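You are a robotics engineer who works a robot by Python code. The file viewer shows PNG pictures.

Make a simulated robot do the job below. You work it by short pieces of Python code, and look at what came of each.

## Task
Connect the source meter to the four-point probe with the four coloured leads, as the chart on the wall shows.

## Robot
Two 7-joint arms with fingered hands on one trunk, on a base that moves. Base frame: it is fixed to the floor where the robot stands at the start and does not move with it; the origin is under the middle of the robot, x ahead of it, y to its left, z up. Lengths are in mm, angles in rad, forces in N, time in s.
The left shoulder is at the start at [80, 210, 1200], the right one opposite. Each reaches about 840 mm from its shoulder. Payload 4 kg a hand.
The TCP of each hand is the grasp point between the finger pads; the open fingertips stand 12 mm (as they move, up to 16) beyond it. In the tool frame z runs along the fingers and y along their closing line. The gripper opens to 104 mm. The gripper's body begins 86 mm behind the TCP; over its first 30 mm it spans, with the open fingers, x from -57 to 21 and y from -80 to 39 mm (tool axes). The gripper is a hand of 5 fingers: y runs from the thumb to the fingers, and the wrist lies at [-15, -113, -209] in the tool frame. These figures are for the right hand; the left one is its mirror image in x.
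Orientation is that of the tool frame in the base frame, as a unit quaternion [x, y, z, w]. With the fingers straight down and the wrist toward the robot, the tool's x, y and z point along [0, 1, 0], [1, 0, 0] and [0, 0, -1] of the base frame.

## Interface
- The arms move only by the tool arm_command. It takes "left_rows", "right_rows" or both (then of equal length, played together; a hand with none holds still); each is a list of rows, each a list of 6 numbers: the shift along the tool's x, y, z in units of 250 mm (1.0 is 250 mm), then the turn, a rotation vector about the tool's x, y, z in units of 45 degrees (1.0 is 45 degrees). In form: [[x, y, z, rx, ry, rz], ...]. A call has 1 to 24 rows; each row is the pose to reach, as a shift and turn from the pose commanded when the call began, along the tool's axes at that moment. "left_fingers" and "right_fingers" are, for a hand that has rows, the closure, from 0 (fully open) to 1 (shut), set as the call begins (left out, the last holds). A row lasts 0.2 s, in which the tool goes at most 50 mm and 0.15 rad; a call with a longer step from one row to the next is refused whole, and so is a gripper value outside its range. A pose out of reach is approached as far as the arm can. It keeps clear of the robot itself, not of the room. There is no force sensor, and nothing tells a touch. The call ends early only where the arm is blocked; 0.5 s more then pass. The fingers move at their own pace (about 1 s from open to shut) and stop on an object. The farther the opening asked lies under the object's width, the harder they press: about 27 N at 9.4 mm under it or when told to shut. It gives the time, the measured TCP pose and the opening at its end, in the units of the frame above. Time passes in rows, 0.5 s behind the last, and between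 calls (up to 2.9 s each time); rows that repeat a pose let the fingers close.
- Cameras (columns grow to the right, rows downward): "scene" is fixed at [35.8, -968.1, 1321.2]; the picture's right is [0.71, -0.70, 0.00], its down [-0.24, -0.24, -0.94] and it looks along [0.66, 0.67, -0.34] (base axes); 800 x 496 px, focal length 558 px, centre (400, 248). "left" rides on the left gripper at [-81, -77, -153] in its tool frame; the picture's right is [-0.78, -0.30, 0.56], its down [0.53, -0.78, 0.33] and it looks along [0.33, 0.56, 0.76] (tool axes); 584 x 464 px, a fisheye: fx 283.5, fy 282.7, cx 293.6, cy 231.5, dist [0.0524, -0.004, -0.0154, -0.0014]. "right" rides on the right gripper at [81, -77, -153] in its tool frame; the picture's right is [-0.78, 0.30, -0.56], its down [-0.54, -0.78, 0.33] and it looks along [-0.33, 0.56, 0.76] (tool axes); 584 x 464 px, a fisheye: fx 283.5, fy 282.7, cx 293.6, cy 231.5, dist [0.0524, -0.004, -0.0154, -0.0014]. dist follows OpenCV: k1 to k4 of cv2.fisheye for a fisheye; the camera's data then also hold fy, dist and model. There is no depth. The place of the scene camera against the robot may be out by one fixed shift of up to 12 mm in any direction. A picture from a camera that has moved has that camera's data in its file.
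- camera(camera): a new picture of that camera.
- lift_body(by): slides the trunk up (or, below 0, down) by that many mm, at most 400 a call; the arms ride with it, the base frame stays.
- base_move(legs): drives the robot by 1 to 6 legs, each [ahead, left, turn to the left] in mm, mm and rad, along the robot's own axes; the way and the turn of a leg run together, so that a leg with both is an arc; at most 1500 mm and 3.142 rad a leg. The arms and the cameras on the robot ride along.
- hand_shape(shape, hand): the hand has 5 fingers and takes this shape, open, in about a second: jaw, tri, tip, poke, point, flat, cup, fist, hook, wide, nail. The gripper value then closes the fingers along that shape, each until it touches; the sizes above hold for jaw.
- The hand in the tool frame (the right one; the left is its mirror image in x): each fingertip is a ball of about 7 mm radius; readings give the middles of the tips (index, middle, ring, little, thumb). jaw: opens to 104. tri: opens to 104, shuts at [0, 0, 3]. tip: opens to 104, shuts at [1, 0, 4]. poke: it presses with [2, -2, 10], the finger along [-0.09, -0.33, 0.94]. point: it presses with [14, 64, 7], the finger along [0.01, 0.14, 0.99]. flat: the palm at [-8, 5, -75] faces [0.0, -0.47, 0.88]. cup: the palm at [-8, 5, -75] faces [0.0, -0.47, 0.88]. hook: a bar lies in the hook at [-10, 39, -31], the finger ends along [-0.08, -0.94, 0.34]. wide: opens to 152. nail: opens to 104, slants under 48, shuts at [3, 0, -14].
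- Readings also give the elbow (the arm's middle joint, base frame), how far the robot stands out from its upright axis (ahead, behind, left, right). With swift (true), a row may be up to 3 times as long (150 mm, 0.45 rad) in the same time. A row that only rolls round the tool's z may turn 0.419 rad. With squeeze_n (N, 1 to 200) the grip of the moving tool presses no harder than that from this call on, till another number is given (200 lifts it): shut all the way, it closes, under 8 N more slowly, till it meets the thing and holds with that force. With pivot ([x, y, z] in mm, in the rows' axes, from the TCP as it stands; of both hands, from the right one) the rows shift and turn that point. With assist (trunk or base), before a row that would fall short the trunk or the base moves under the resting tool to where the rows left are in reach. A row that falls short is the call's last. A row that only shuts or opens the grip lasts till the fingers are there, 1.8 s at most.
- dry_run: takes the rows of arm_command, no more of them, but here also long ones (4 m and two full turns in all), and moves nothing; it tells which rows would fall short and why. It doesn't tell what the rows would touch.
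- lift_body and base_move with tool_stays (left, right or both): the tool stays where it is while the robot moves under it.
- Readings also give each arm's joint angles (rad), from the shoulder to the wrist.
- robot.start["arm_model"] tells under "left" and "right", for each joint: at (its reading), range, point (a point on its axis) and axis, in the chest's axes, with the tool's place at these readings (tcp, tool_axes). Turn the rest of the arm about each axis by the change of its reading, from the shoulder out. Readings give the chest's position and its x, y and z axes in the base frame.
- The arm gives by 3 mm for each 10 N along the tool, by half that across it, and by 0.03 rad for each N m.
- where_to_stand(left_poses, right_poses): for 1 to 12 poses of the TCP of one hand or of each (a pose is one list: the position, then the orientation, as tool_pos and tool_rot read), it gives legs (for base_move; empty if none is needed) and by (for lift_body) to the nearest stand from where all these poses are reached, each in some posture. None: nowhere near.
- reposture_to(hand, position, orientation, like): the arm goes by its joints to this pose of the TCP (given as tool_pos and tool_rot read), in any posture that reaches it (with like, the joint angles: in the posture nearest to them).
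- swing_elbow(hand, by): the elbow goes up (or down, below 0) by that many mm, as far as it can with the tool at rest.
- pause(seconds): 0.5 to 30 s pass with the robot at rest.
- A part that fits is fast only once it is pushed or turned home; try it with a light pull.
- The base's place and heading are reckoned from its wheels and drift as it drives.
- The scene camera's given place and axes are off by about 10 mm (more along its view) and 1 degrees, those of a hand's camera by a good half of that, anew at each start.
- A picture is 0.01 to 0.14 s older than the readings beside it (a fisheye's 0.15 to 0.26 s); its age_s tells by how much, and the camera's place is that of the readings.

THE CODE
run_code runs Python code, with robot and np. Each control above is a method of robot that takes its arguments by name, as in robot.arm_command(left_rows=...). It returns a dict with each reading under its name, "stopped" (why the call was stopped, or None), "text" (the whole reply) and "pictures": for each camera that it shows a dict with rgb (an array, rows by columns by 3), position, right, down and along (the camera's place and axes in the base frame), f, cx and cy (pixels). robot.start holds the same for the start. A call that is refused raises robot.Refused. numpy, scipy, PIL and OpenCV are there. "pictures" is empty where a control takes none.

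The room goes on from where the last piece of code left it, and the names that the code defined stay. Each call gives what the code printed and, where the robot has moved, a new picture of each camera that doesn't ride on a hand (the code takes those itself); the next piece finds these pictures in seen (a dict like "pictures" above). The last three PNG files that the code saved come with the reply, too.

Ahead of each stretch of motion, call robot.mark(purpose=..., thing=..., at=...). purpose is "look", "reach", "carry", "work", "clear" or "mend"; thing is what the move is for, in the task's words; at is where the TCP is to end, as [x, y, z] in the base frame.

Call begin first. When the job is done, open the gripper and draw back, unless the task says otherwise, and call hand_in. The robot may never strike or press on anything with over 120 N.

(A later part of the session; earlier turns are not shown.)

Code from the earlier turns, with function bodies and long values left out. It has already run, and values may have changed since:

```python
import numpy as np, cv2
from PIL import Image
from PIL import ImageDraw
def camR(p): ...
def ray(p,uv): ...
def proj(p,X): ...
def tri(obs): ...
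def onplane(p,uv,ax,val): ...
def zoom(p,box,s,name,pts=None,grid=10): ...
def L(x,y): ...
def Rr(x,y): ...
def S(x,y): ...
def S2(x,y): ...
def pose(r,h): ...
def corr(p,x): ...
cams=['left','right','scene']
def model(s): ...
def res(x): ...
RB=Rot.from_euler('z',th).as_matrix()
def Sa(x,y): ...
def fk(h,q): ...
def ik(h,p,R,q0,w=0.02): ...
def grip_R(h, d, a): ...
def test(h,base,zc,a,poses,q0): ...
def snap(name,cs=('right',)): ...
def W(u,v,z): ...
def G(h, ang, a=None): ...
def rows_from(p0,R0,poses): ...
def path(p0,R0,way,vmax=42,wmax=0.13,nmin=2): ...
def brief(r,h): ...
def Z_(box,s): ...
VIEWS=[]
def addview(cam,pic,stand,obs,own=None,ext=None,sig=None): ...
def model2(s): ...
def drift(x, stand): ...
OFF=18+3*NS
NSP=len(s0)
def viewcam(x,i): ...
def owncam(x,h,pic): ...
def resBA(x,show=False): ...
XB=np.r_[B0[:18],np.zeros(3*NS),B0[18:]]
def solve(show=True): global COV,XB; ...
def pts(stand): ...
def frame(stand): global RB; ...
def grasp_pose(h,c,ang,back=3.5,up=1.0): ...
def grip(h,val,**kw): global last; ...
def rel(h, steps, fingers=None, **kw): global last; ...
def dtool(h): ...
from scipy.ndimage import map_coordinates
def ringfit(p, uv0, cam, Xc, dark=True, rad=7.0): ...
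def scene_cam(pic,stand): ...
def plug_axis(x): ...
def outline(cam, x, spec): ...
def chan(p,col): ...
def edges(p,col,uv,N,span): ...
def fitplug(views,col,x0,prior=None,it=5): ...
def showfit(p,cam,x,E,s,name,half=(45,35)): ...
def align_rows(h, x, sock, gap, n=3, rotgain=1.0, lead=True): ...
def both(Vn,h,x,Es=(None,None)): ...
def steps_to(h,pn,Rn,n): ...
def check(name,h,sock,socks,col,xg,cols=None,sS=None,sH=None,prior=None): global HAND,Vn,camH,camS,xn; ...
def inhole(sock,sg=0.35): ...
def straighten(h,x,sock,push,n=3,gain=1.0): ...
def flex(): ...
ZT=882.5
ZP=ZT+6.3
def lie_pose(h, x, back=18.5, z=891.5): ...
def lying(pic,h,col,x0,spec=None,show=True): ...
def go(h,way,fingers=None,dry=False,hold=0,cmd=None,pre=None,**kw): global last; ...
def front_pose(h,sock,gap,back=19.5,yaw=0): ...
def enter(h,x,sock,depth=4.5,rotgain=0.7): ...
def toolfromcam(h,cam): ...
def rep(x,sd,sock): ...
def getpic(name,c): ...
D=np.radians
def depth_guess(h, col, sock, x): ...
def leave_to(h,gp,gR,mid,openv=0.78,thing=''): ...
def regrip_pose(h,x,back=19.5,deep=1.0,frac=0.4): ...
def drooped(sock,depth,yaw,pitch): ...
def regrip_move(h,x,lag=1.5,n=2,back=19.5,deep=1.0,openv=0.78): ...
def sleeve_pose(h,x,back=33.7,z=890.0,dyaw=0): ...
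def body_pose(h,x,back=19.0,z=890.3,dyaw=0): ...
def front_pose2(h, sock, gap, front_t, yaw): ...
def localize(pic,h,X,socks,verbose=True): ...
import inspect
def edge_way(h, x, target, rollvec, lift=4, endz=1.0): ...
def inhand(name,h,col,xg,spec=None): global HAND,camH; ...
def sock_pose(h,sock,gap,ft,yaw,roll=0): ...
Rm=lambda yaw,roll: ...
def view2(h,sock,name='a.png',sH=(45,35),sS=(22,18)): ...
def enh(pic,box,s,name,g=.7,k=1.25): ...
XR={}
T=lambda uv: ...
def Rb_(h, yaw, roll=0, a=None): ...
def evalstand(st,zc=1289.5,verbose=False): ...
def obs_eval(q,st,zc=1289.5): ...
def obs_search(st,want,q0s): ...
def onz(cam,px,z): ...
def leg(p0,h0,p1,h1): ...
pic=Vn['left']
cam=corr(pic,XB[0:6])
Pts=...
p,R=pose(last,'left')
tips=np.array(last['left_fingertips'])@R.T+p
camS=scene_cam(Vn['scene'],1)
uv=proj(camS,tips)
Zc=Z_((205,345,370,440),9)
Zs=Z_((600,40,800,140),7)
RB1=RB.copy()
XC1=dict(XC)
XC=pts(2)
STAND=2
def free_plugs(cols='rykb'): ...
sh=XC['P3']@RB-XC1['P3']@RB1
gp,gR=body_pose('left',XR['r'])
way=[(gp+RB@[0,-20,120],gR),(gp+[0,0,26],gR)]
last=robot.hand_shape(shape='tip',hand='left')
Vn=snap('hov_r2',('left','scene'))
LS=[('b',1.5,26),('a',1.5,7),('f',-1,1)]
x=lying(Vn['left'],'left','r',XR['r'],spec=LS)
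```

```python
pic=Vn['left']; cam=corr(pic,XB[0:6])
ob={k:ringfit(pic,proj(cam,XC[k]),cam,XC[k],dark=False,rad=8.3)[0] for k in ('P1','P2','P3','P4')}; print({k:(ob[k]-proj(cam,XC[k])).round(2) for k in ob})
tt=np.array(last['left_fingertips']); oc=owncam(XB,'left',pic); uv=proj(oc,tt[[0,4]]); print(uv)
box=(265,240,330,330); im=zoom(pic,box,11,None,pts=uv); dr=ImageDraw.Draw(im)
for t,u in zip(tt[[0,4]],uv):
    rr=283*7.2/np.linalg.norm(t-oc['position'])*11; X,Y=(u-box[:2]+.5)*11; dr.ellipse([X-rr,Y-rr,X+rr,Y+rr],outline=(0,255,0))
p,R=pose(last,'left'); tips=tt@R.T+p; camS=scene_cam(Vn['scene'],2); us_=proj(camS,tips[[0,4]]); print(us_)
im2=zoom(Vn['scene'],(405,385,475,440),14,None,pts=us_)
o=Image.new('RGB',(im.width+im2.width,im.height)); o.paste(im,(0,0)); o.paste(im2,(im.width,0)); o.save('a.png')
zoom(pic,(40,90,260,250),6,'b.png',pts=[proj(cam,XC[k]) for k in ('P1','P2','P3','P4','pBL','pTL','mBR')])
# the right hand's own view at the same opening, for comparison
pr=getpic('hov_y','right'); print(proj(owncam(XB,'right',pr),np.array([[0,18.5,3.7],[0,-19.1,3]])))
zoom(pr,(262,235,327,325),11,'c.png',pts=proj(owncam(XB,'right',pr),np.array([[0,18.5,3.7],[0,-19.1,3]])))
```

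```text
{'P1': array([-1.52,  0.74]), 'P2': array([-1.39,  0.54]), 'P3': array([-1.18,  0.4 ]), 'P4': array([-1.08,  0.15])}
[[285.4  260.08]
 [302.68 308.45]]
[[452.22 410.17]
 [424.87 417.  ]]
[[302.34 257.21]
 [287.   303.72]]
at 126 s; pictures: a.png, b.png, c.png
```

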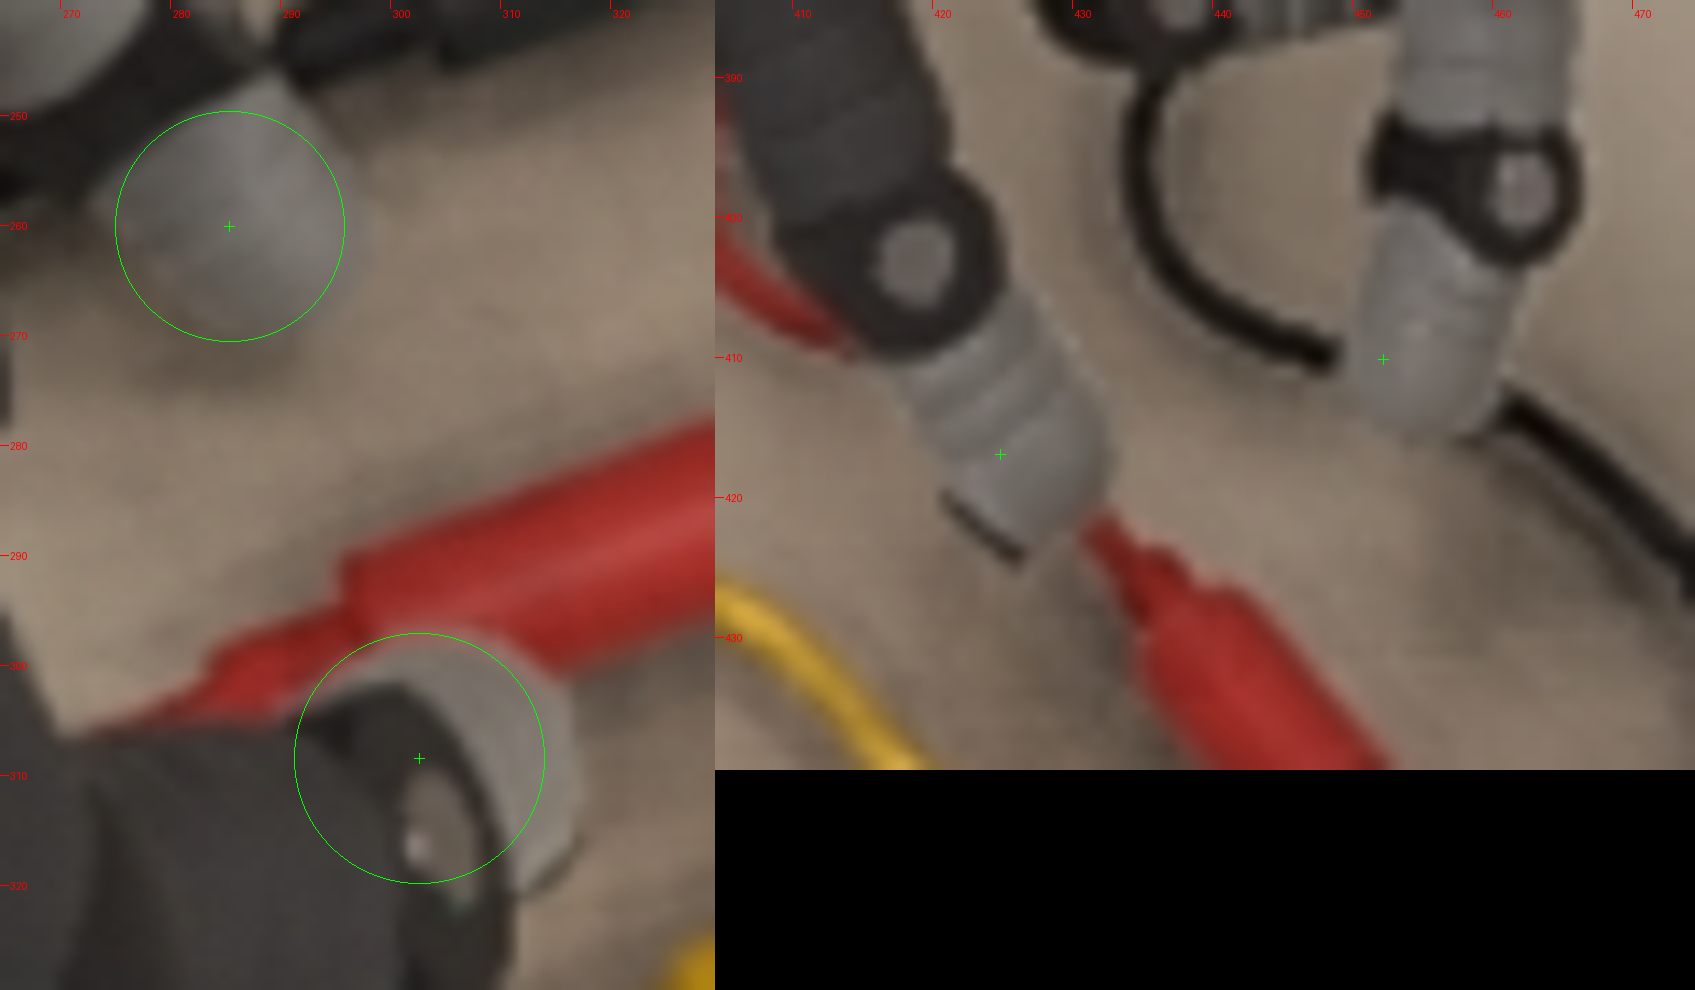

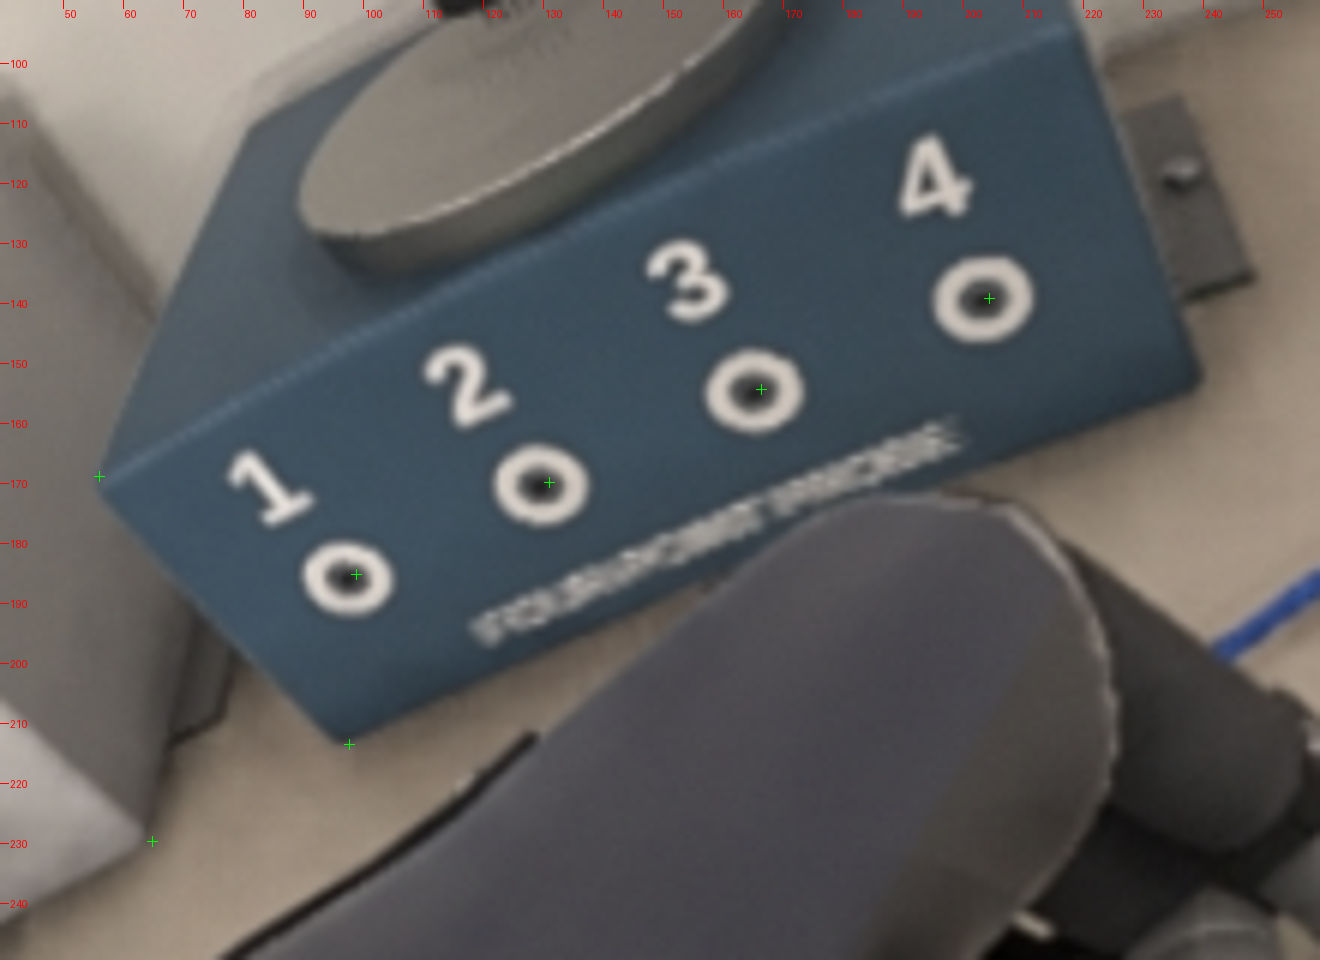

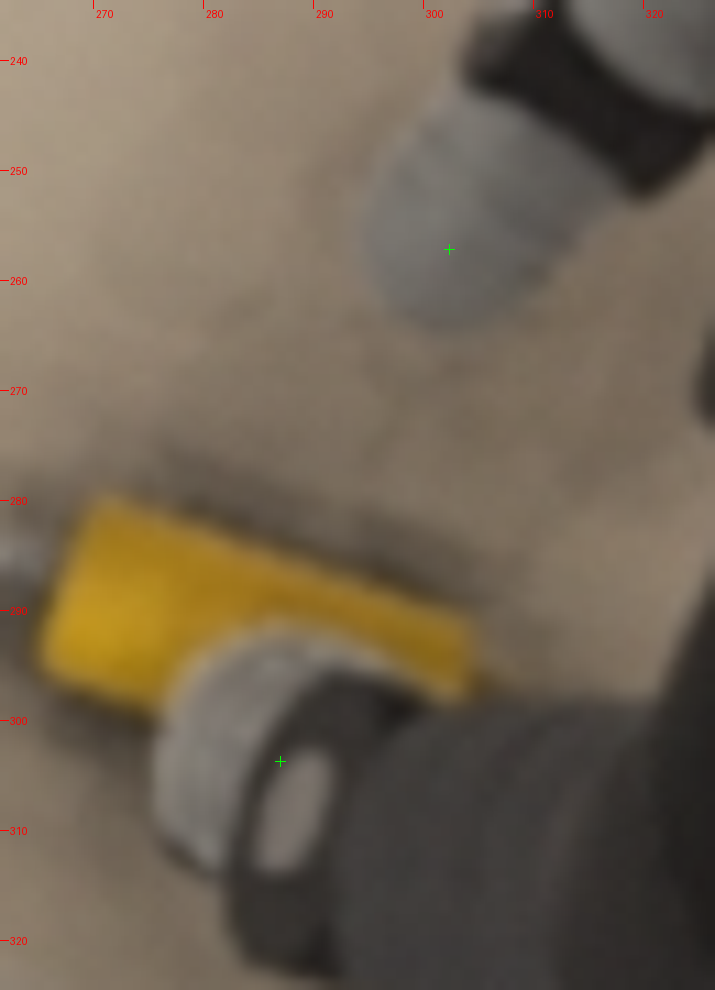

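```python
src=inspect.getsource(resBA).replace("r+=list(e[:3]/0.5)+list(e[3:]/0.0015)","r+=list(e[:3]/v.get('ps',0.5))+list(e[3:]/0.0015)"); exec(src)
Zb=Z_((40,90,260,250),6)
addview('left',pic,2,dict(ob,pBL=Zb(342,745),pTL=Zb(97,483),mBR=Zb(146,838)),own=[(tt[4]*[0,1,1],np.array([305.5,309.7]),0.8),(tt[0]*[0,1,1],np.array([288.8,262.5]),1.0)]); VIEWS[-1]['ps']=1.5
solve(); frame(2); XC=pts(2); print(XB[OFF+NSP+6*(len(VIEWS)-1):][:3])
print({k:(XC[k]@RB).round(1) for k in ('FH','SL','P1','P2','P3','P4')})
cam=corr(pic,XB[0:6]); pc,Rc=toolfromcam('left',cam); print('tool by camera',pc@RB,'reading',pose(last,'left')[0]@RB)
xs={}
for col,x0 in (('y',[617.5,-452,ZP,D(-90),0]),('k',[694,-453,ZP,D(-90),0]),('b',[751,-480,ZP,D(-107),0])):
    xs[col]=lying(pic,'left',col,np.array(x0),spec=[('b',1.5,26),('a',1.5,26),('f',-1,1)],show=False)
xs['r']=lying(pic,'left','r',x,spec=LS)
I=pic['rgb'].astype(float).mean(2); us=np.arange(578,592,.5)
for v in (-470,-440,-410): print(v,np.round(map_coordinates(I,proj(cam,np.array([W(u,v,ZT) for u in us])).T[::-1],order=1)).astype(int))
for c in XR: XR[c][:2]=xs[c][:2]
free_plugs()
```

```text
0 left {'pTL': [1.5, 0.7]} rms 0.39
1 right {'yR': [1.1, 0.1], 'mTL': [-0.3, -0.9], 'mBR': [-0.4, 0.9], 'pBL': [-0.5, 1.5], 'pTL': [-2.4, 0.3], 'tFL': [-0.1, -1.3]} rms 0.61
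   own [ 0.2  -1.31]
   own [-0.01 -0.93]
2 scene {'mTR': [-1.2, -0.2], 'mBR': [-1.2, 0.6], 'pTL': [-0.5, -0.8]} rms 0.39
   ext [-0.03  0.99]
   ext [1.54 1.35]
   ext [ 0.37 -0.17]
3 right {'pBL': [-0.4, 1.2]} rms 0.35
4 left {'mTL': [0.7, 1.1], 'tFL': [0.9, -0.5]} rms 0.44
5 right {} rms 0.15
   own [0.12 2.04]
   own [2.03 0.83]
6 right {} rms 0.15
7 left {} rms 0.13
   ext [0.43 0.25]
   ext [-0.18 -0.25]
8 right {} rms 0.17
9 right {} rms 0.13
10 left {} rms 0.08
   ext [-0.81 -1.44]
   ext [ 0.56 -0.21]
   ext [ 1.7  -1.24]
12 left {'mBR': [0.0, 0.9]} rms 0.29
   own [-0.08  0.53]
   own [-0.58 -1.02]
cost 75.66917792631068 390
[[-0.34  1.3   5.05  0.23  0.11  0.82]
 [-2.08  4.31 -5.12  0.47 -0.3   0.26]
 [ 1.84 -5.71  1.57  0.44  0.19 -0.17]]
sd [0.53 0.7  1.09 0.63 0.69 0.87 1.72 1.08 1.61]
drift [-1.32  1.27 -0.11  0.66 -1.67  0.02  0.    0.   -0.  ]
th -19.70496995466689 [ 832.55  919.29  883.72   32.58   48.16 -233.79   43.97    6.36  832.4   919.63] sd zt 0.9031367163887916
[ 0.66 -0.03  0.54]
{'FH': array([833.7,  30.9, 919.3]), 'SL': array([ 833.7, -113.6,  919.3]), 'P1': array([ 833.5, -235.5,  919.6]), 'P2': array([ 833.5, -279.4,  919.6]), 'P3': array([ 833.5, -323.4,  919.6]), 'P4': array([ 833.5, -367.4,  919.6])}
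tool by camera [ 649.79 -403.17  917.06] reading [ 649.   -401.69  914.5 ]
lying [ 619.55 -451.01  888.79] -89.40655094231302 rms 0.2088543568159998
lying [ 696.41 -450.28  888.8 ] -88.99154947828332 rms 0.14996835383536367
lying [ 753.75 -477.95  888.79] -107.42093375151423 rms 0.18112875139716494
lying [ 649.64 -430.07  888.8 ] -90.04936833496899 rms 0.16557665356017562
-470 [105 103 103 104 104 104 104 103 103 103 103 103 102 101 101 102 110 124 139 153 170 176 174 164 157 153 152 152]
-440 [103 102 101 100 100 101 103 105 105 103 102 101 100  99  99 101 115 141 157 164 163 163 162 156 152 149 149 150]
-410 [105 103 102 101 101  97  95  93  92  92  92  98 101  98 100 110 125 149 160 165 168 170 169 162 155 152 152 151]
r [ 649.71 -428.88  888.8 ] -90.1970954638216
y [ 619.64 -450.03  888.8 ] -89.58779678108375
k [ 696.31 -451.21  888.8 ] -89.15456563858945
b [ 753.46 -478.19  888.8 ] -107.04794854822953
at 126 s; pictures: a.png
```

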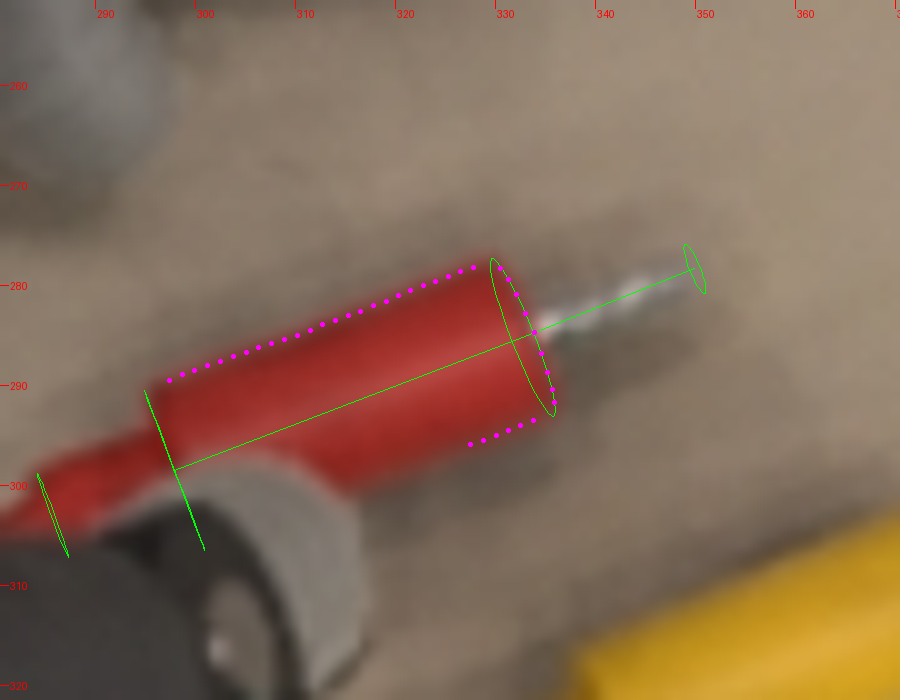

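```python
XR.update(xs)
def camtool(h):
    c=cams.index(h); return toolfromcam(h,corr(Vn[h],XB[6*c:6*c+6]))
def cmdpose(h):
    # best guess of the present pose: mean of the reading and of the pose that came with the picture
    a=camtool(h); b=pose(last,h); return (a[0]*.7+b[0]*.3),a[1]
sL=[('b',1.5,12),('b',24,26),('a',1.5,7.5),('f',-1,1)]
gp,gR=body_pose('left',XR['r'],z=890.8)
robot.mark(purpose='reach',thing='red lead, probe end',at=list(gp))
go('left',[(gp+[0,0,9],gR),(gp,gR)],vmax=12,cmd=camtool('left'),fingers=0.80)
grip('left',1.0,squeeze_n=5); flex()
Vn=snap('pin_r2',('left','scene'))
x=lying(Vn['left'],'left','r',XR['r'],spec=sL)
HAND='left'; camH=corr(Vn['left'],XB[0:6]); rep(x,np.zeros(5),XC['P1']); print(camtool('left')[0]@RB)
xk=lying(Vn['left'],'left','k',XR['k'],spec=[('b',1.5,26),('a',1.5,18),('f',-1,1)],show=False)
zoom(Vn['scene'],(410,395,510,475),11,'b.png')
```

```text
t 127.4 stopped None | tcp(bench) [ 649.87 -407.96  892.4 ] open 21.2 q [-0.426, 0.14, 0.829, 1.681, 0.431, -1.187, -0.061] elbow [ 248.57 -346.64  988.1 ] chest z 1289.2
  tips [0.3, 18.3, 3.7] [0.6, -18.1, 2.7]
  rows 3 err [-0.09  0.83  1.6 ] [0.15 0.08 0.07]
t 128.1 stopped None | tcp(bench) [ 650.14 -407.54  892.6 ] open 4.5 q [-0.426, 0.14, 0.829, 1.681, 0.433, -1.185, -0.063] elbow [ 248.78 -351.98  992.9 ] chest z 1289.1
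  tips [-0.4, 10.4, 5.7] [-1.2, -14.3, 2.3]
  chest [-66.2, -513.2, 1289.1] [   0.5   -0.8 1000. ]
lying [ 648.95 -428.59  888.79] -90.32305935109319 rms 0.22483307520290513
front [ 648.95 -428.59  888.79] yaw/pitch deg [-90.32   0.  ] sd [0. 0. 0.] [0. 0.]
  socket-tip [184.65 207.14  30.83]
  in hand: pinch 18.8 behind front, plug -3.2 deep, -0.6 to finger side; dir [-0.88 -0.01  0.47] | tool by camera - reading [ 0.4  -0.52  0.96]
[ 650.54 -408.06  893.56]
lying [ 694.07 -448.8   888.8 ] -88.99354026211874 rms 0.12018385962471098
at 128 s; pictures: scene, a.png, b.png
```

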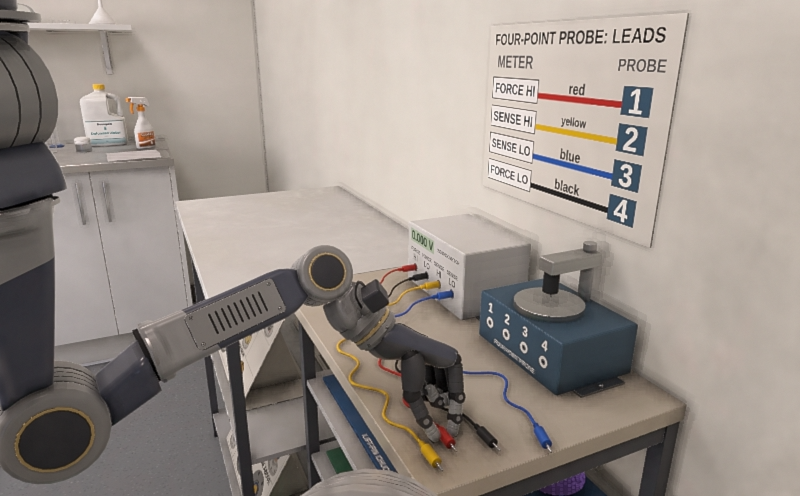

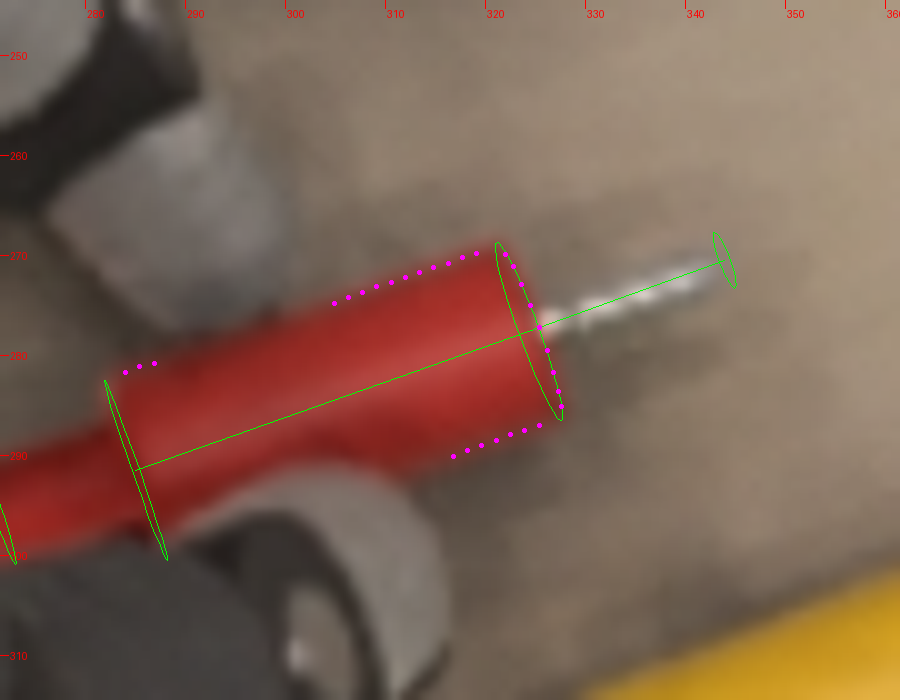

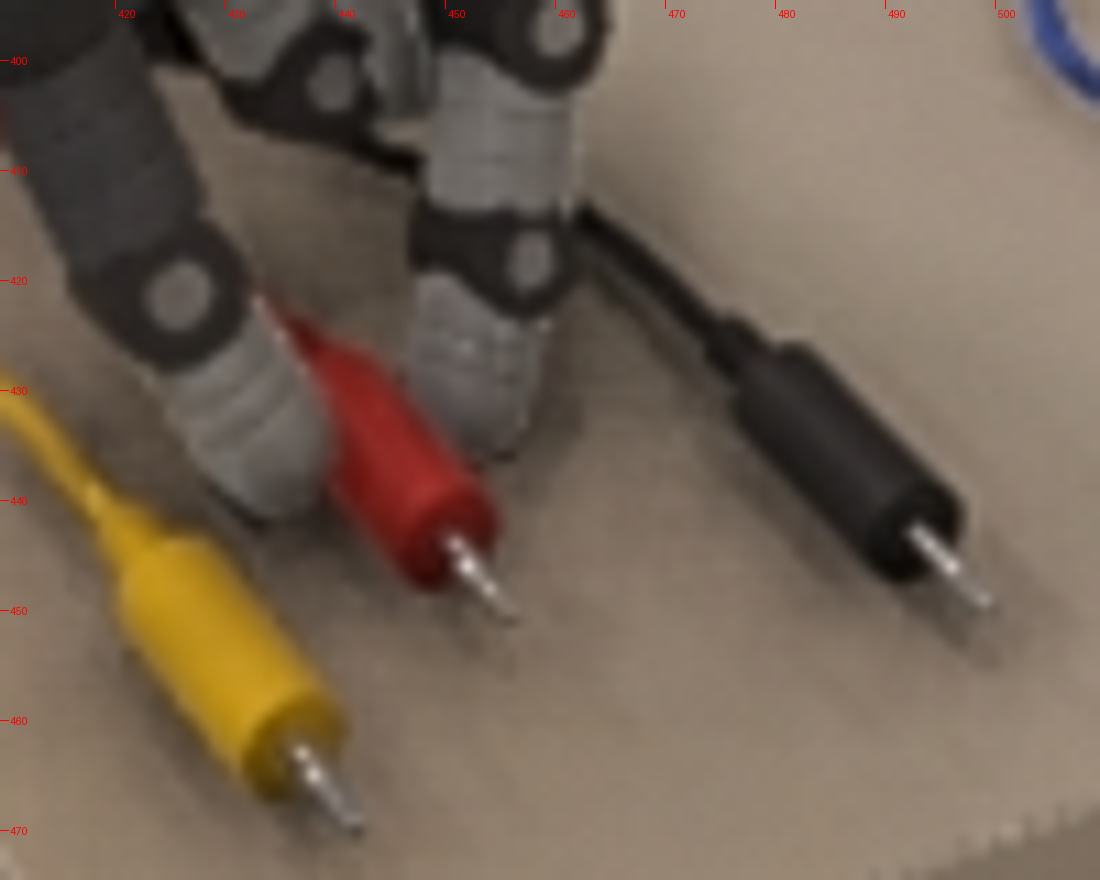

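```python
xr0=x.copy()
p,R=pose(last,'left')
robot.mark(purpose='carry',thing='red lead, probe end (onto the black plug for a full grip)',at=list(p+RB@[46,-19,14]))
rel('left',[(0,0,8),(8,-3,17),(26,-11,21),(41,-17,19,0,0,D(1)),(46,-19,16,0,0,D(1.3))]); flex()
Vn=snap('on_k',('left','scene'))
def stack(col,under,xg):
    global camH,camS,HAND
    HAND='left'; camH=corr(Vn['left'],XB[0:6]); camS=scene_cam(Vn['scene'],STAND)
    x,sd,Es,f=fitplug([(Vn['left'],camH,sL,0.3,2.5),(Vn['scene'],camS,[('a',0,9),('b',0,9),('f',-1,1)],0.4,2.0)],col,xg); rep(x,sd,XC['P1']); both(Vn,'left',x,Es)
    print('  under',XR[under][:3],np.degrees(XR[under][3])); return x
x=stack('r','k',np.r_[xr0[:3]+[46,-19,14],xr0[3],0])
zoom(Vn['scene'],(445,390,525,460),12,'b.png')
```

```text
t 129.6 stopped None | tcp(bench) [ 695.01 -428.46  904.8 ] open 4.4 q [-0.408, 0.333, 0.838, 1.562, 0.291, -1.204, -0.07] elbow [ 294.66 -383.46 1000.6 ] chest z 1290.3
  tips [-1.4, 9.1, 4.6] [-1.2, -14.3, 2.3]
  moved [ 44.86 -20.91  12.2 ]
  chest [-65.8, -513.4, 1290.3] [   1.2   -1.3 1000. ]
front [ 691.74 -448.28  903.46] yaw/pitch deg [-86.06 -12.02] sd [0.3  0.23 0.57] [1.53 2.95]
  socket-tip [140.85 226.48  19.09]
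  in hand: pinch 17.5 behind front, plug 2.3 deep, -3.8 to finger side; dir [-0.77  0.05  0.64] | tool by camera - reading [ 0.21 -0.26  1.61]
  under [ 696.41 -450.28  888.8 ] -88.99154947828332
at 130 s; pictures: scene, a.png, b.png
```

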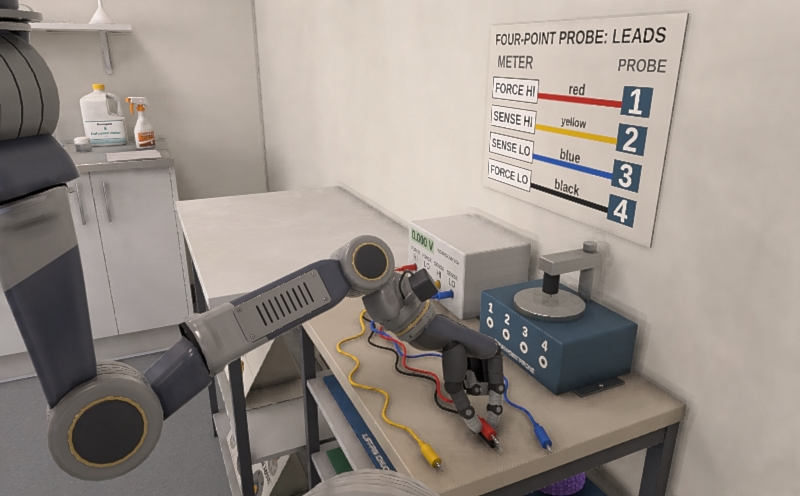

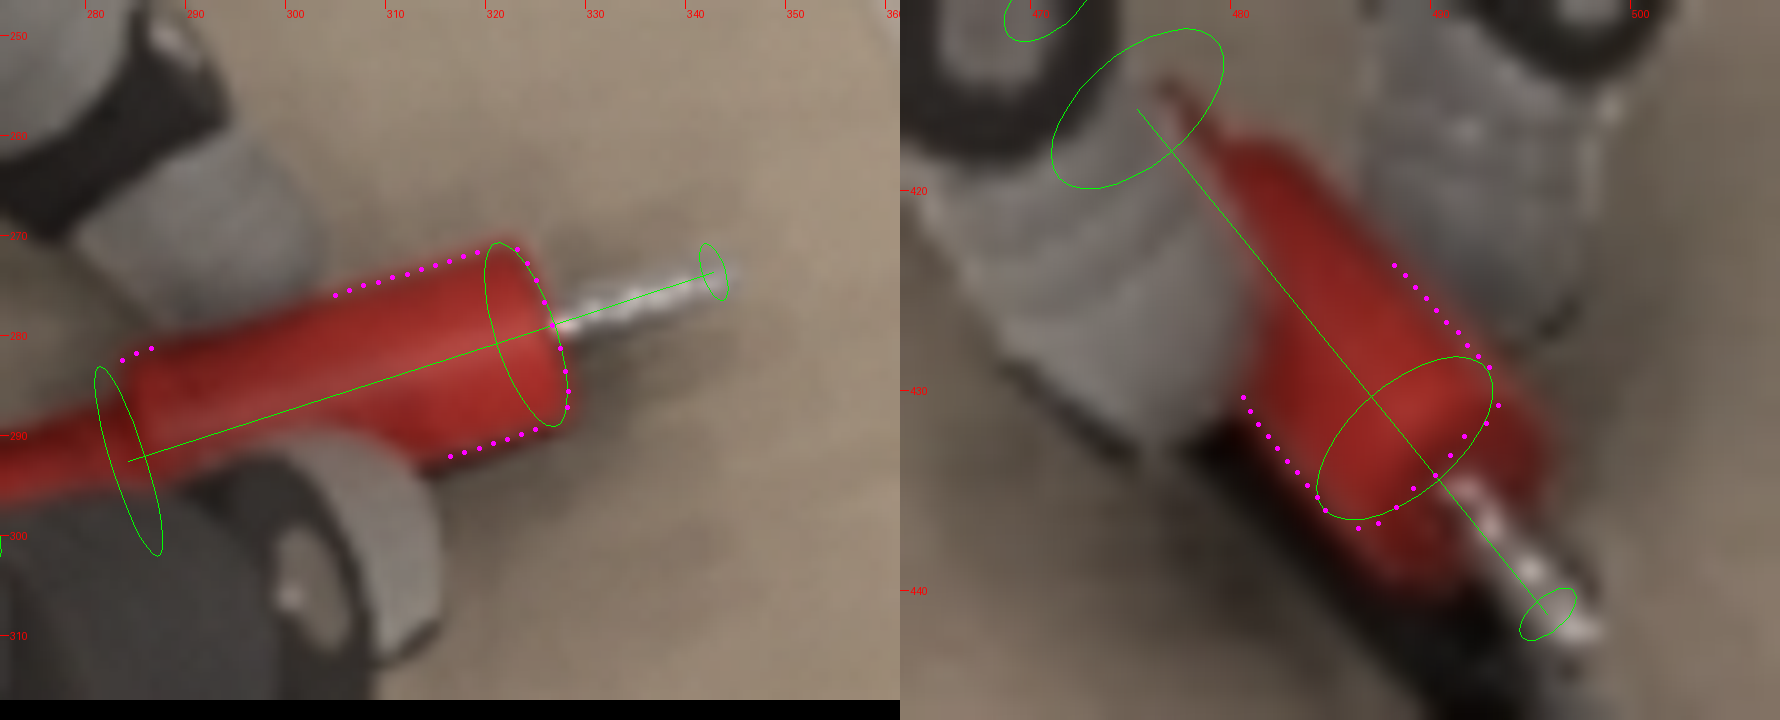

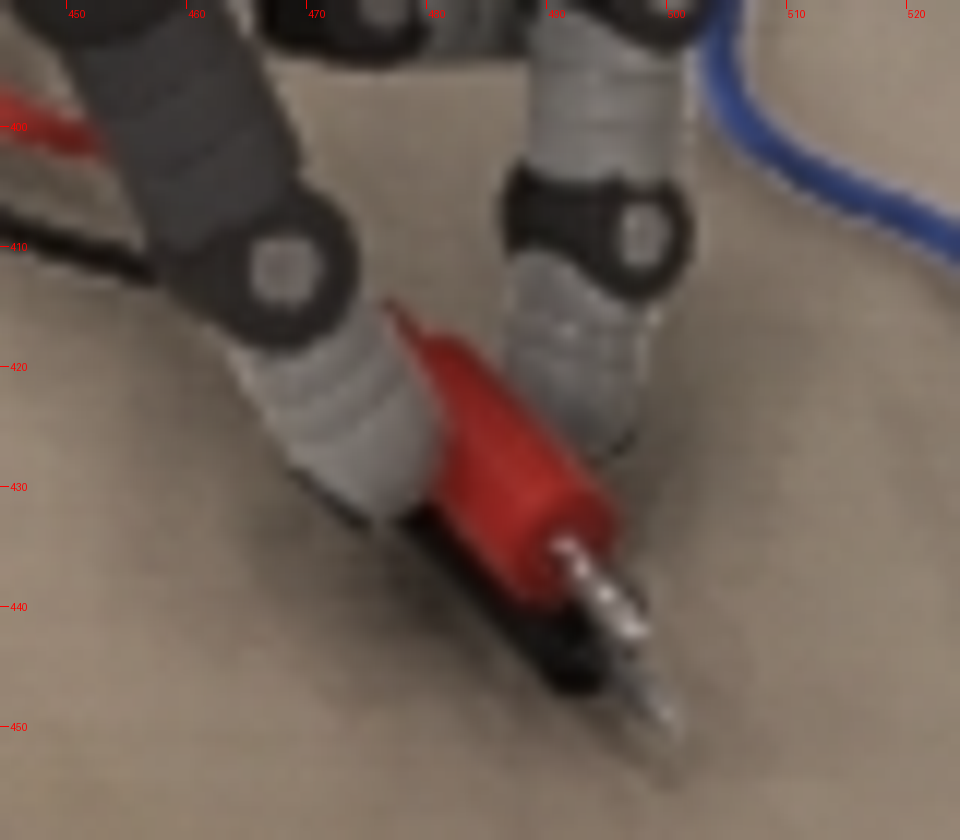

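```python
def tri2(obs):
    A_=np.zeros((3,3)); b=np.zeros(3)
    for cam,uv in obs:
        o,d=ray(cam,np.array(uv,float)); M=np.eye(3)-np.outer(d,d); A_+=M; b+=M@o
    X=np.linalg.solve(A_,b); return X@RB,[(proj(c,X)-uv).round(1) for c,uv in obs]
print(tri2([(camH,(324.8,280.0)),(camS,(491.2,434.5))]),tri2([(camH,(344,274)),(camS,(497.8,442.3))]))
for t in (0,14):
    c,d=plug_axis(XR['k']); print('black',proj(camS,c+t*d),'above',proj(camS,c+t*d+[0,0,12.6]))
i1=zoom(getpic('pin_r2','scene'),(470,420,510,460),20,None); i2=zoom(Vn['scene'],(470,420,510,460),20,None)
im=Image.new('RGB',(1600,800)); im.paste(i1,(0,0)); im.paste(i2,(800,0)); arr=np.clip((np.array(im)/255.)**.6*1.1,0,1); Image.fromarray((arr*255).astype(np.uint8)).save('b.png')
x=stack('r','k',np.array([695.3,-449.5,901.8,D(-88),0]))
```

```text
(array([ 693.73, -449.38,  900.26]), [array([-0.1, -1.2]), array([-0.6,  0.3])]) (array([ 693.69, -463.12,  899.11]), [array([-0.1, -1.3]), array([-0.7,  0.3])])
black [492.33 442.66] above [492.96 433.81]
black [499.29 449.82] above [499.98 440.87]
front [ 692.32 -450.24  902.09] yaw/pitch deg [-94.01   5.1 ] sd [0.32 0.33 0.66] [1.76 3.74]
  socket-tip [142.18 228.69  16.29]
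  in hand: pinch 19.5 behind front, plug -4.5 deep, -0.7 to finger side; dir [-0.92 -0.09  0.39] | tool by camera - reading [ 0.21 -0.26  1.61]
  under [ 696.41 -450.28  888.8 ] -88.99154947828332
at 130 s; pictures: b.png, a.png
```

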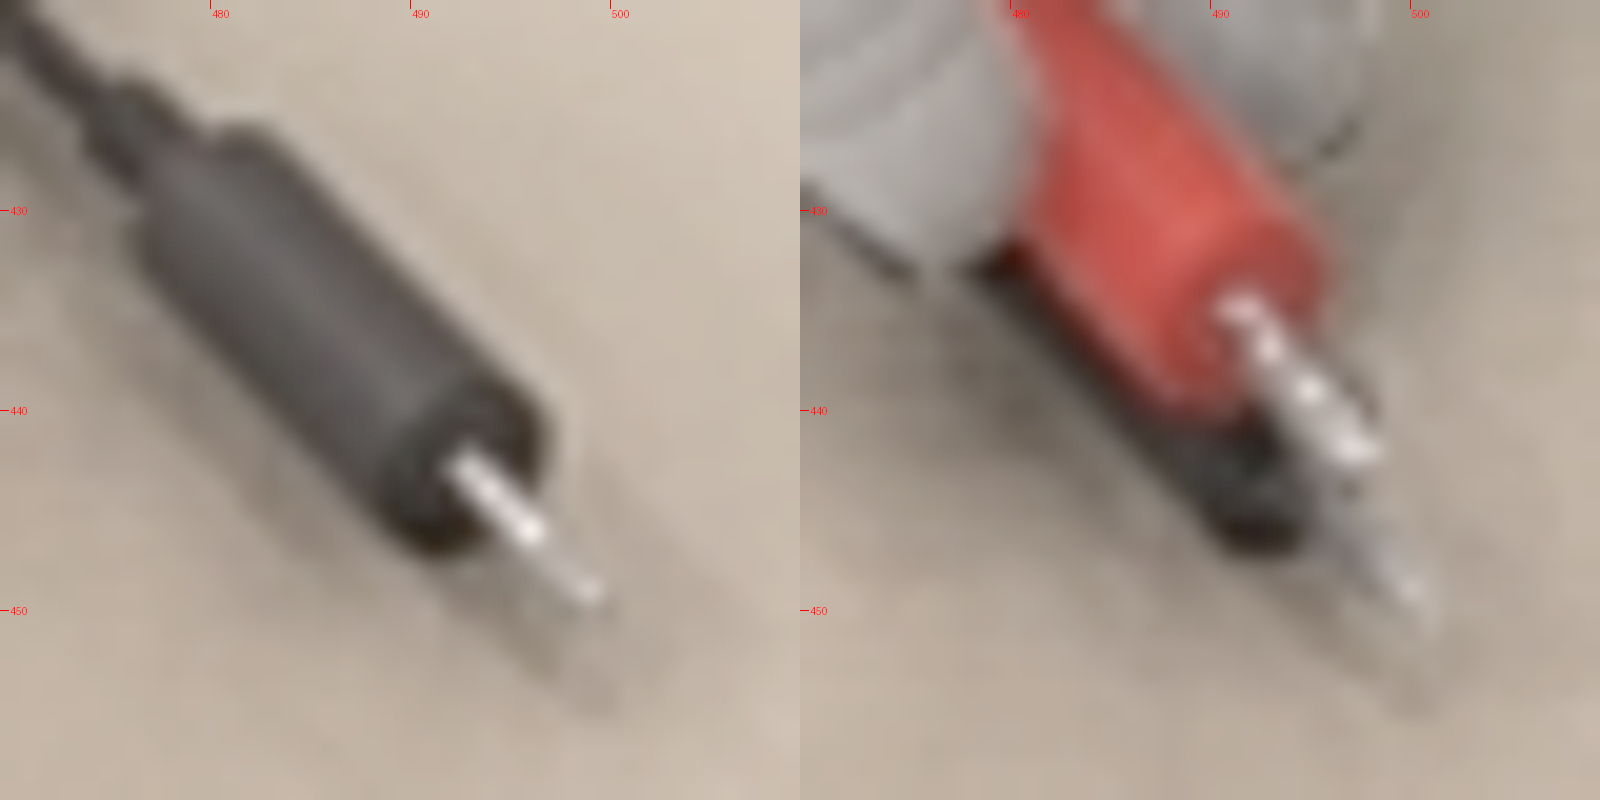

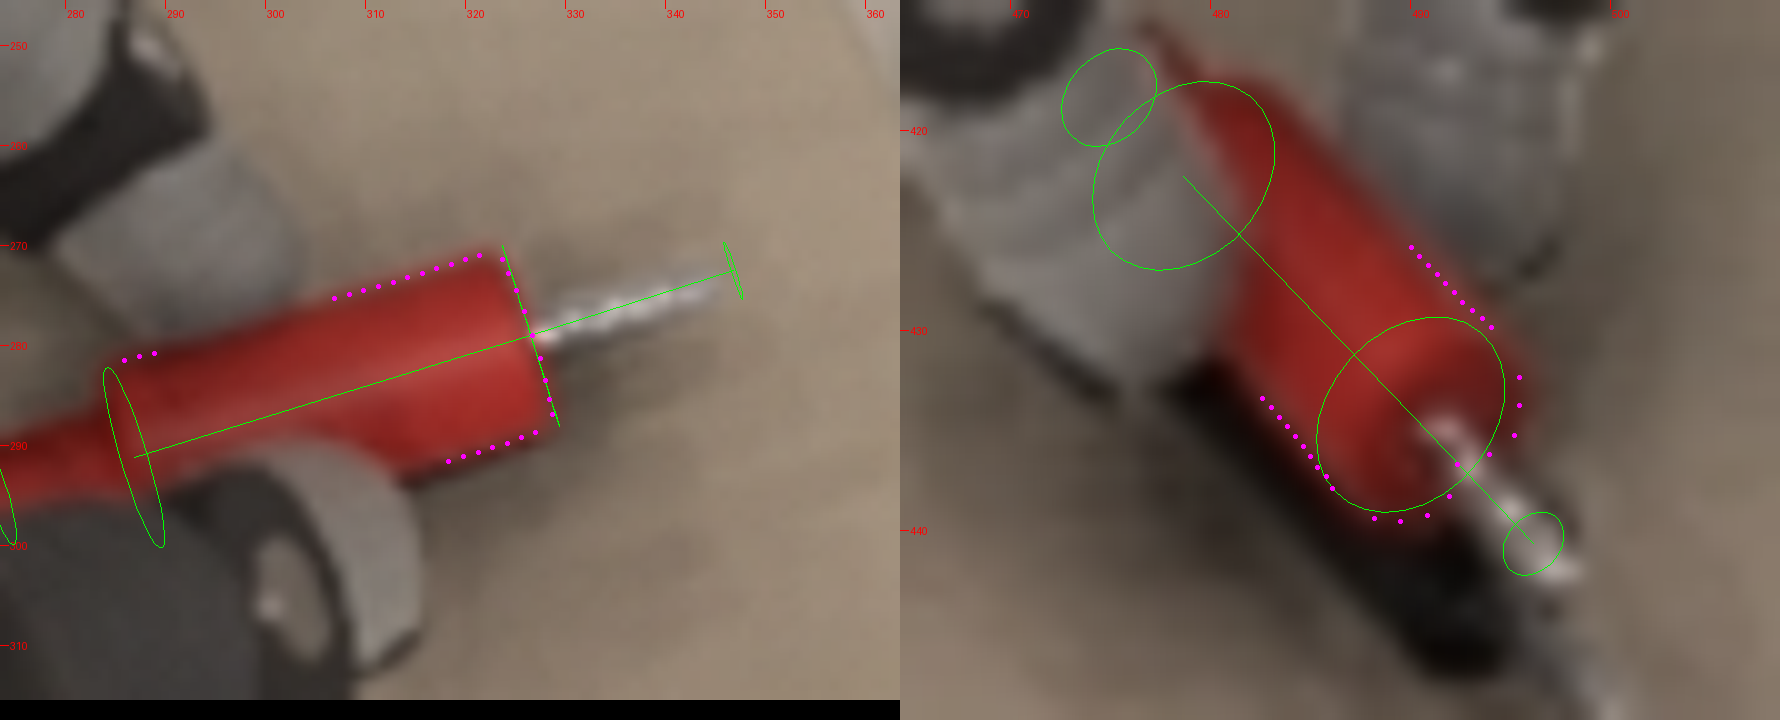

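```python
rel('left',[(0.5,0,2.5),(3.8,0,3.2),(4.4,0,1.5)]); flex()
Vn=snap('on_k2',('left','scene'))
def pair(names,box,s=20,name='b.png',cam='scene'):
    ims=[zoom(getpic(n,cam),box,s,None) for n in names]; im=Image.new('RGB',(ims[0].width*len(ims),ims[0].height))
    for i,q in enumerate(ims): im.paste(q,(i*q.width,0))
    arr=np.clip((np.array(im)/255.)**.7*1.1,0,1); Image.fromarray((arr*255).astype(np.uint8)).save(name)
pair(['on_k','on_k2'],(468,412,510,456)); pair(['on_k','on_k2'],(270,250,355,315),10,'a.png','left')
```

```text
t 130.7 stopped None | tcp(bench) [ 700.27 -428.91  906.1 ] open 4.6 q [-0.398, 0.349, 0.834, 1.55, 0.284, -1.208, -0.077] elbow [ 300.79 -386.05 1004.7 ] chest z 1290.2
  tips [-1.4, 9.1, 4.6] [0.6, -13.4, 2.7]
  moved [ 5.26 -0.45  1.3 ]
  chest [-65.3, -513.5, 1290.2] [   1.6   -1.4 1000. ]
at 131 s; pictures: scene, b.png, a.png
```

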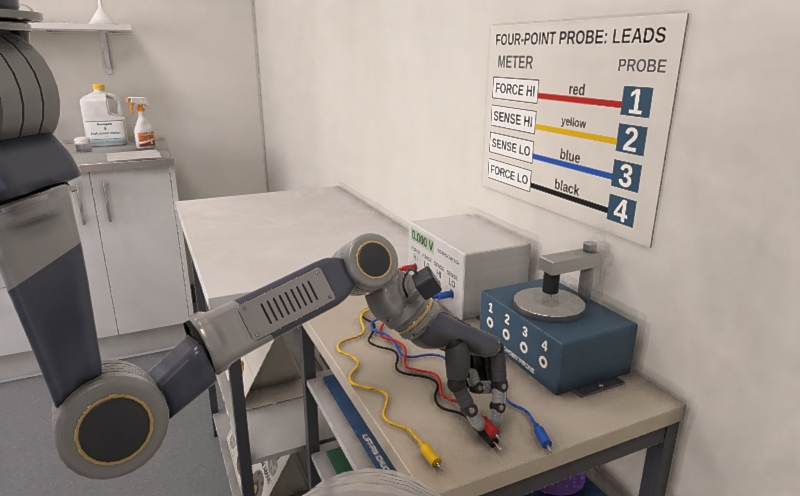

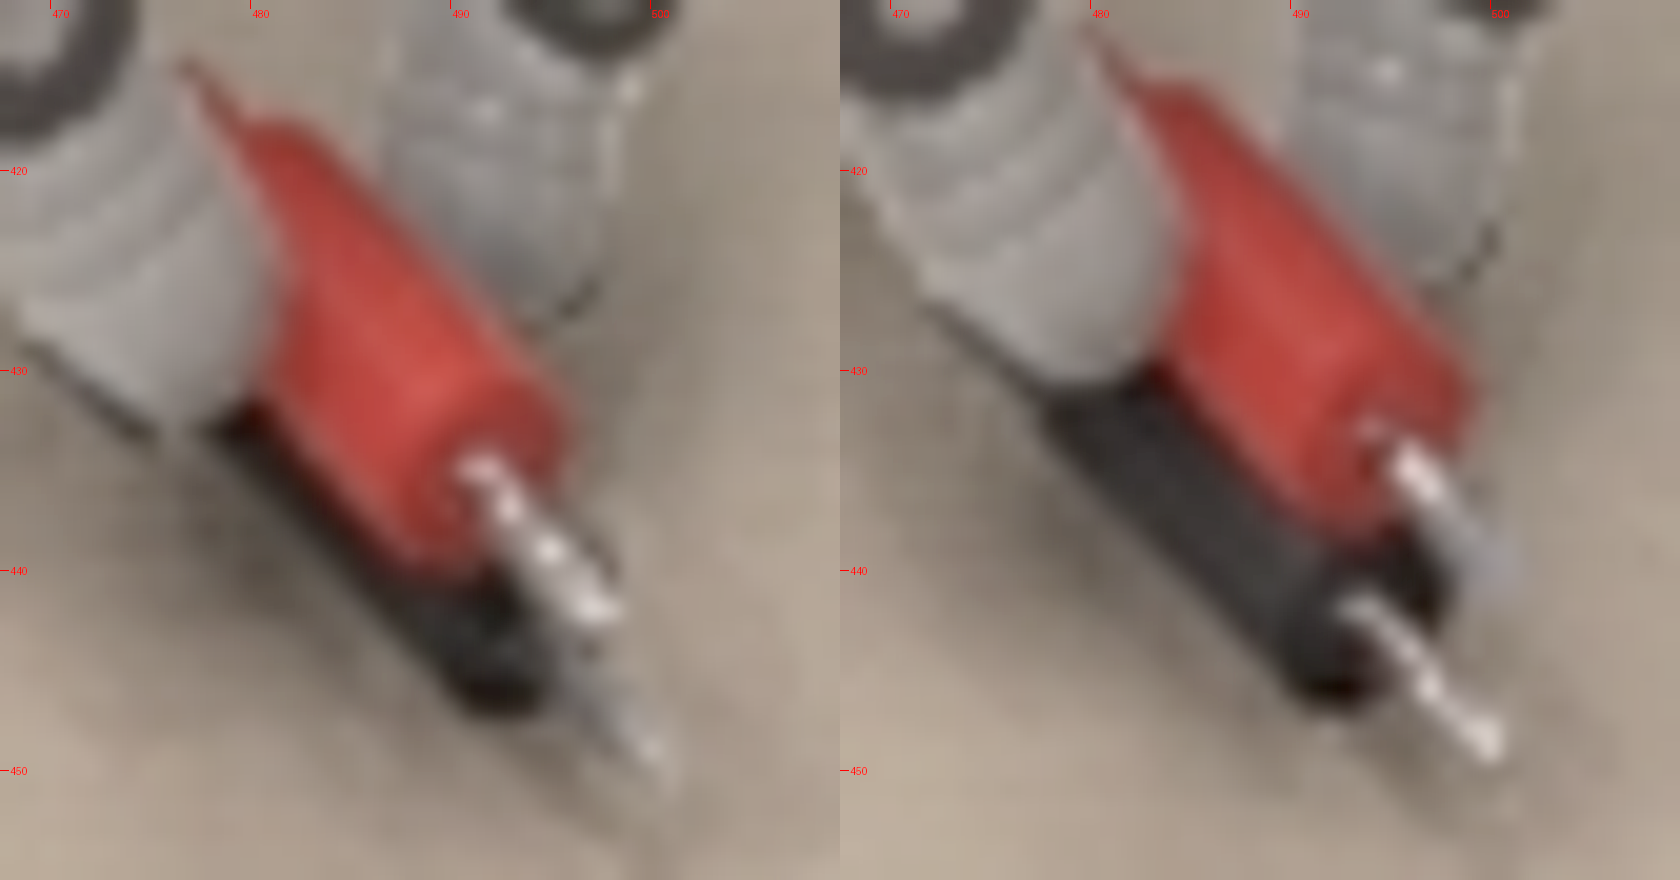

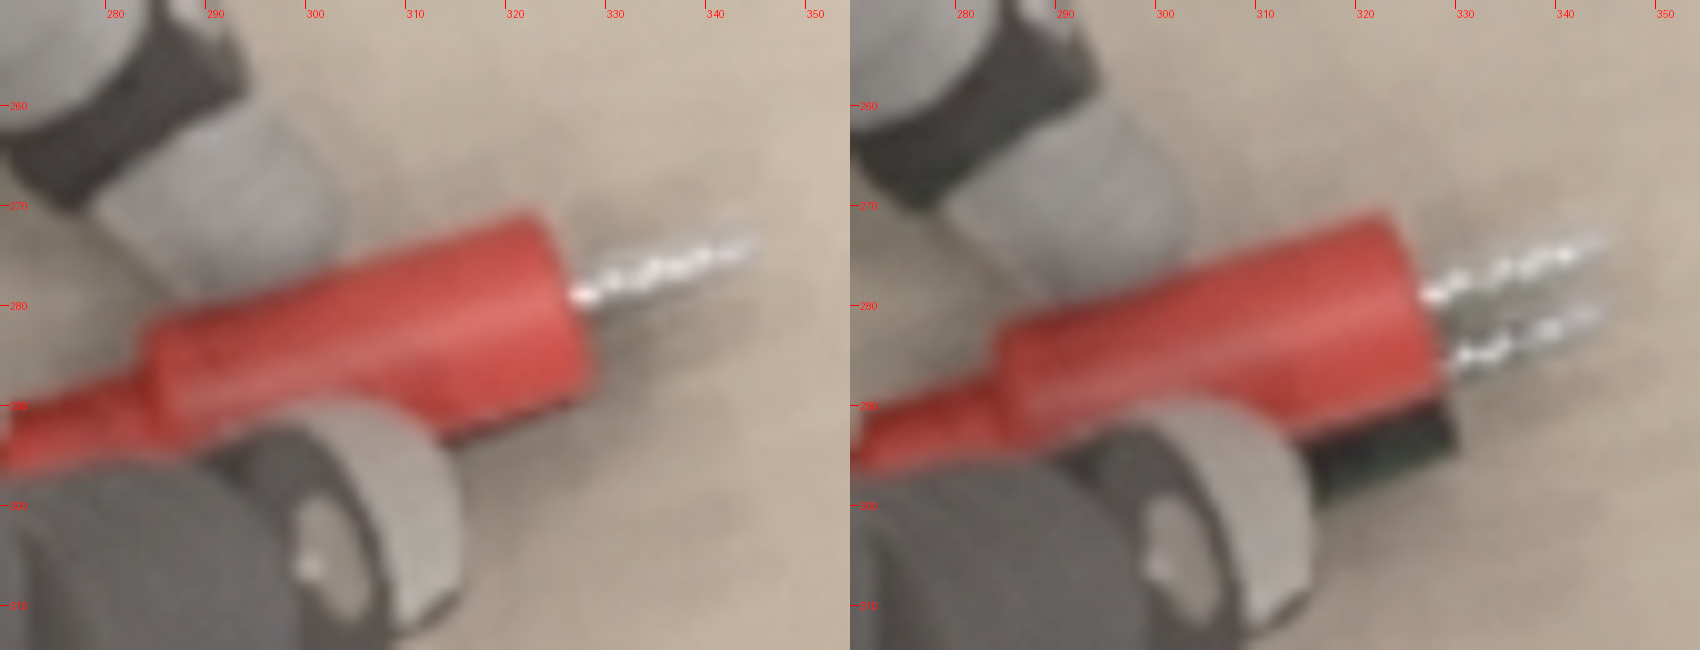

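```python
robot.mark(purpose='work',thing='red lead, probe end (seat it deeper in the pinch)',at=list(pose(last,'left')[0]-[0,0,7]))
rel('left',[(0,0,-1),(-0.3,0,-4),(-0.7,0,-7)],fingers=1.0,squeeze_n=1); flex()
Vn=snap('on_k3',('left','scene'))
pair(['on_k2','on_k3'],(468,412,510,456)); pair(['on_k2','on_k3'],(270,250,355,315),10,'a.png','left')
camH=corr(Vn['left'],XB[0:6])
x,sd,Es,f=fitplug([(Vn['left'],camH,sL,0.3,2.5)],'r',np.array([698,-450,901.4,D(-89),0]),prior=lambda y:[(y[2]-901.4)*20,y[4]*500]); HAND='left'; rep(x,sd,XC['P1']); showfit(Vn['left'],camH,x,Es[0],10,'c.png')
```

```text
t 131.8 stopped None | tcp(bench) [ 700.69 -428.02  902.6 ] open 6.2 q [-0.398, 0.342, 0.836, 1.541, 0.295, -1.192, -0.084] elbow [ 299.04 -384.13 1004.  ] chest z 1290.3
  tips [-1.0, 10.1, 5.3] [-0.6, -13.9, 2.8]
  moved [ 0.42  0.89 -3.5 ]
  chest [-65.9, -513.4, 1290.3] [   1.1   -1.3 1000. ]
front [ 697.75 -449.78  901.4 ] yaw/pitch deg [-90.12  -0.  ] sd [0.08 0.07 0.05] [0.38 0.11]
  socket-tip [135.8  228.32  18.23]
  in hand: pinch 19.2 behind front, plug -1.6 deep, -0.3 to finger side; dir [-0.88 -0.02  0.47] | tool by camera - reading [-1.72 -0.81  1.98]
at 132 s; pictures: scene, b.png, a.png, c.png
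```

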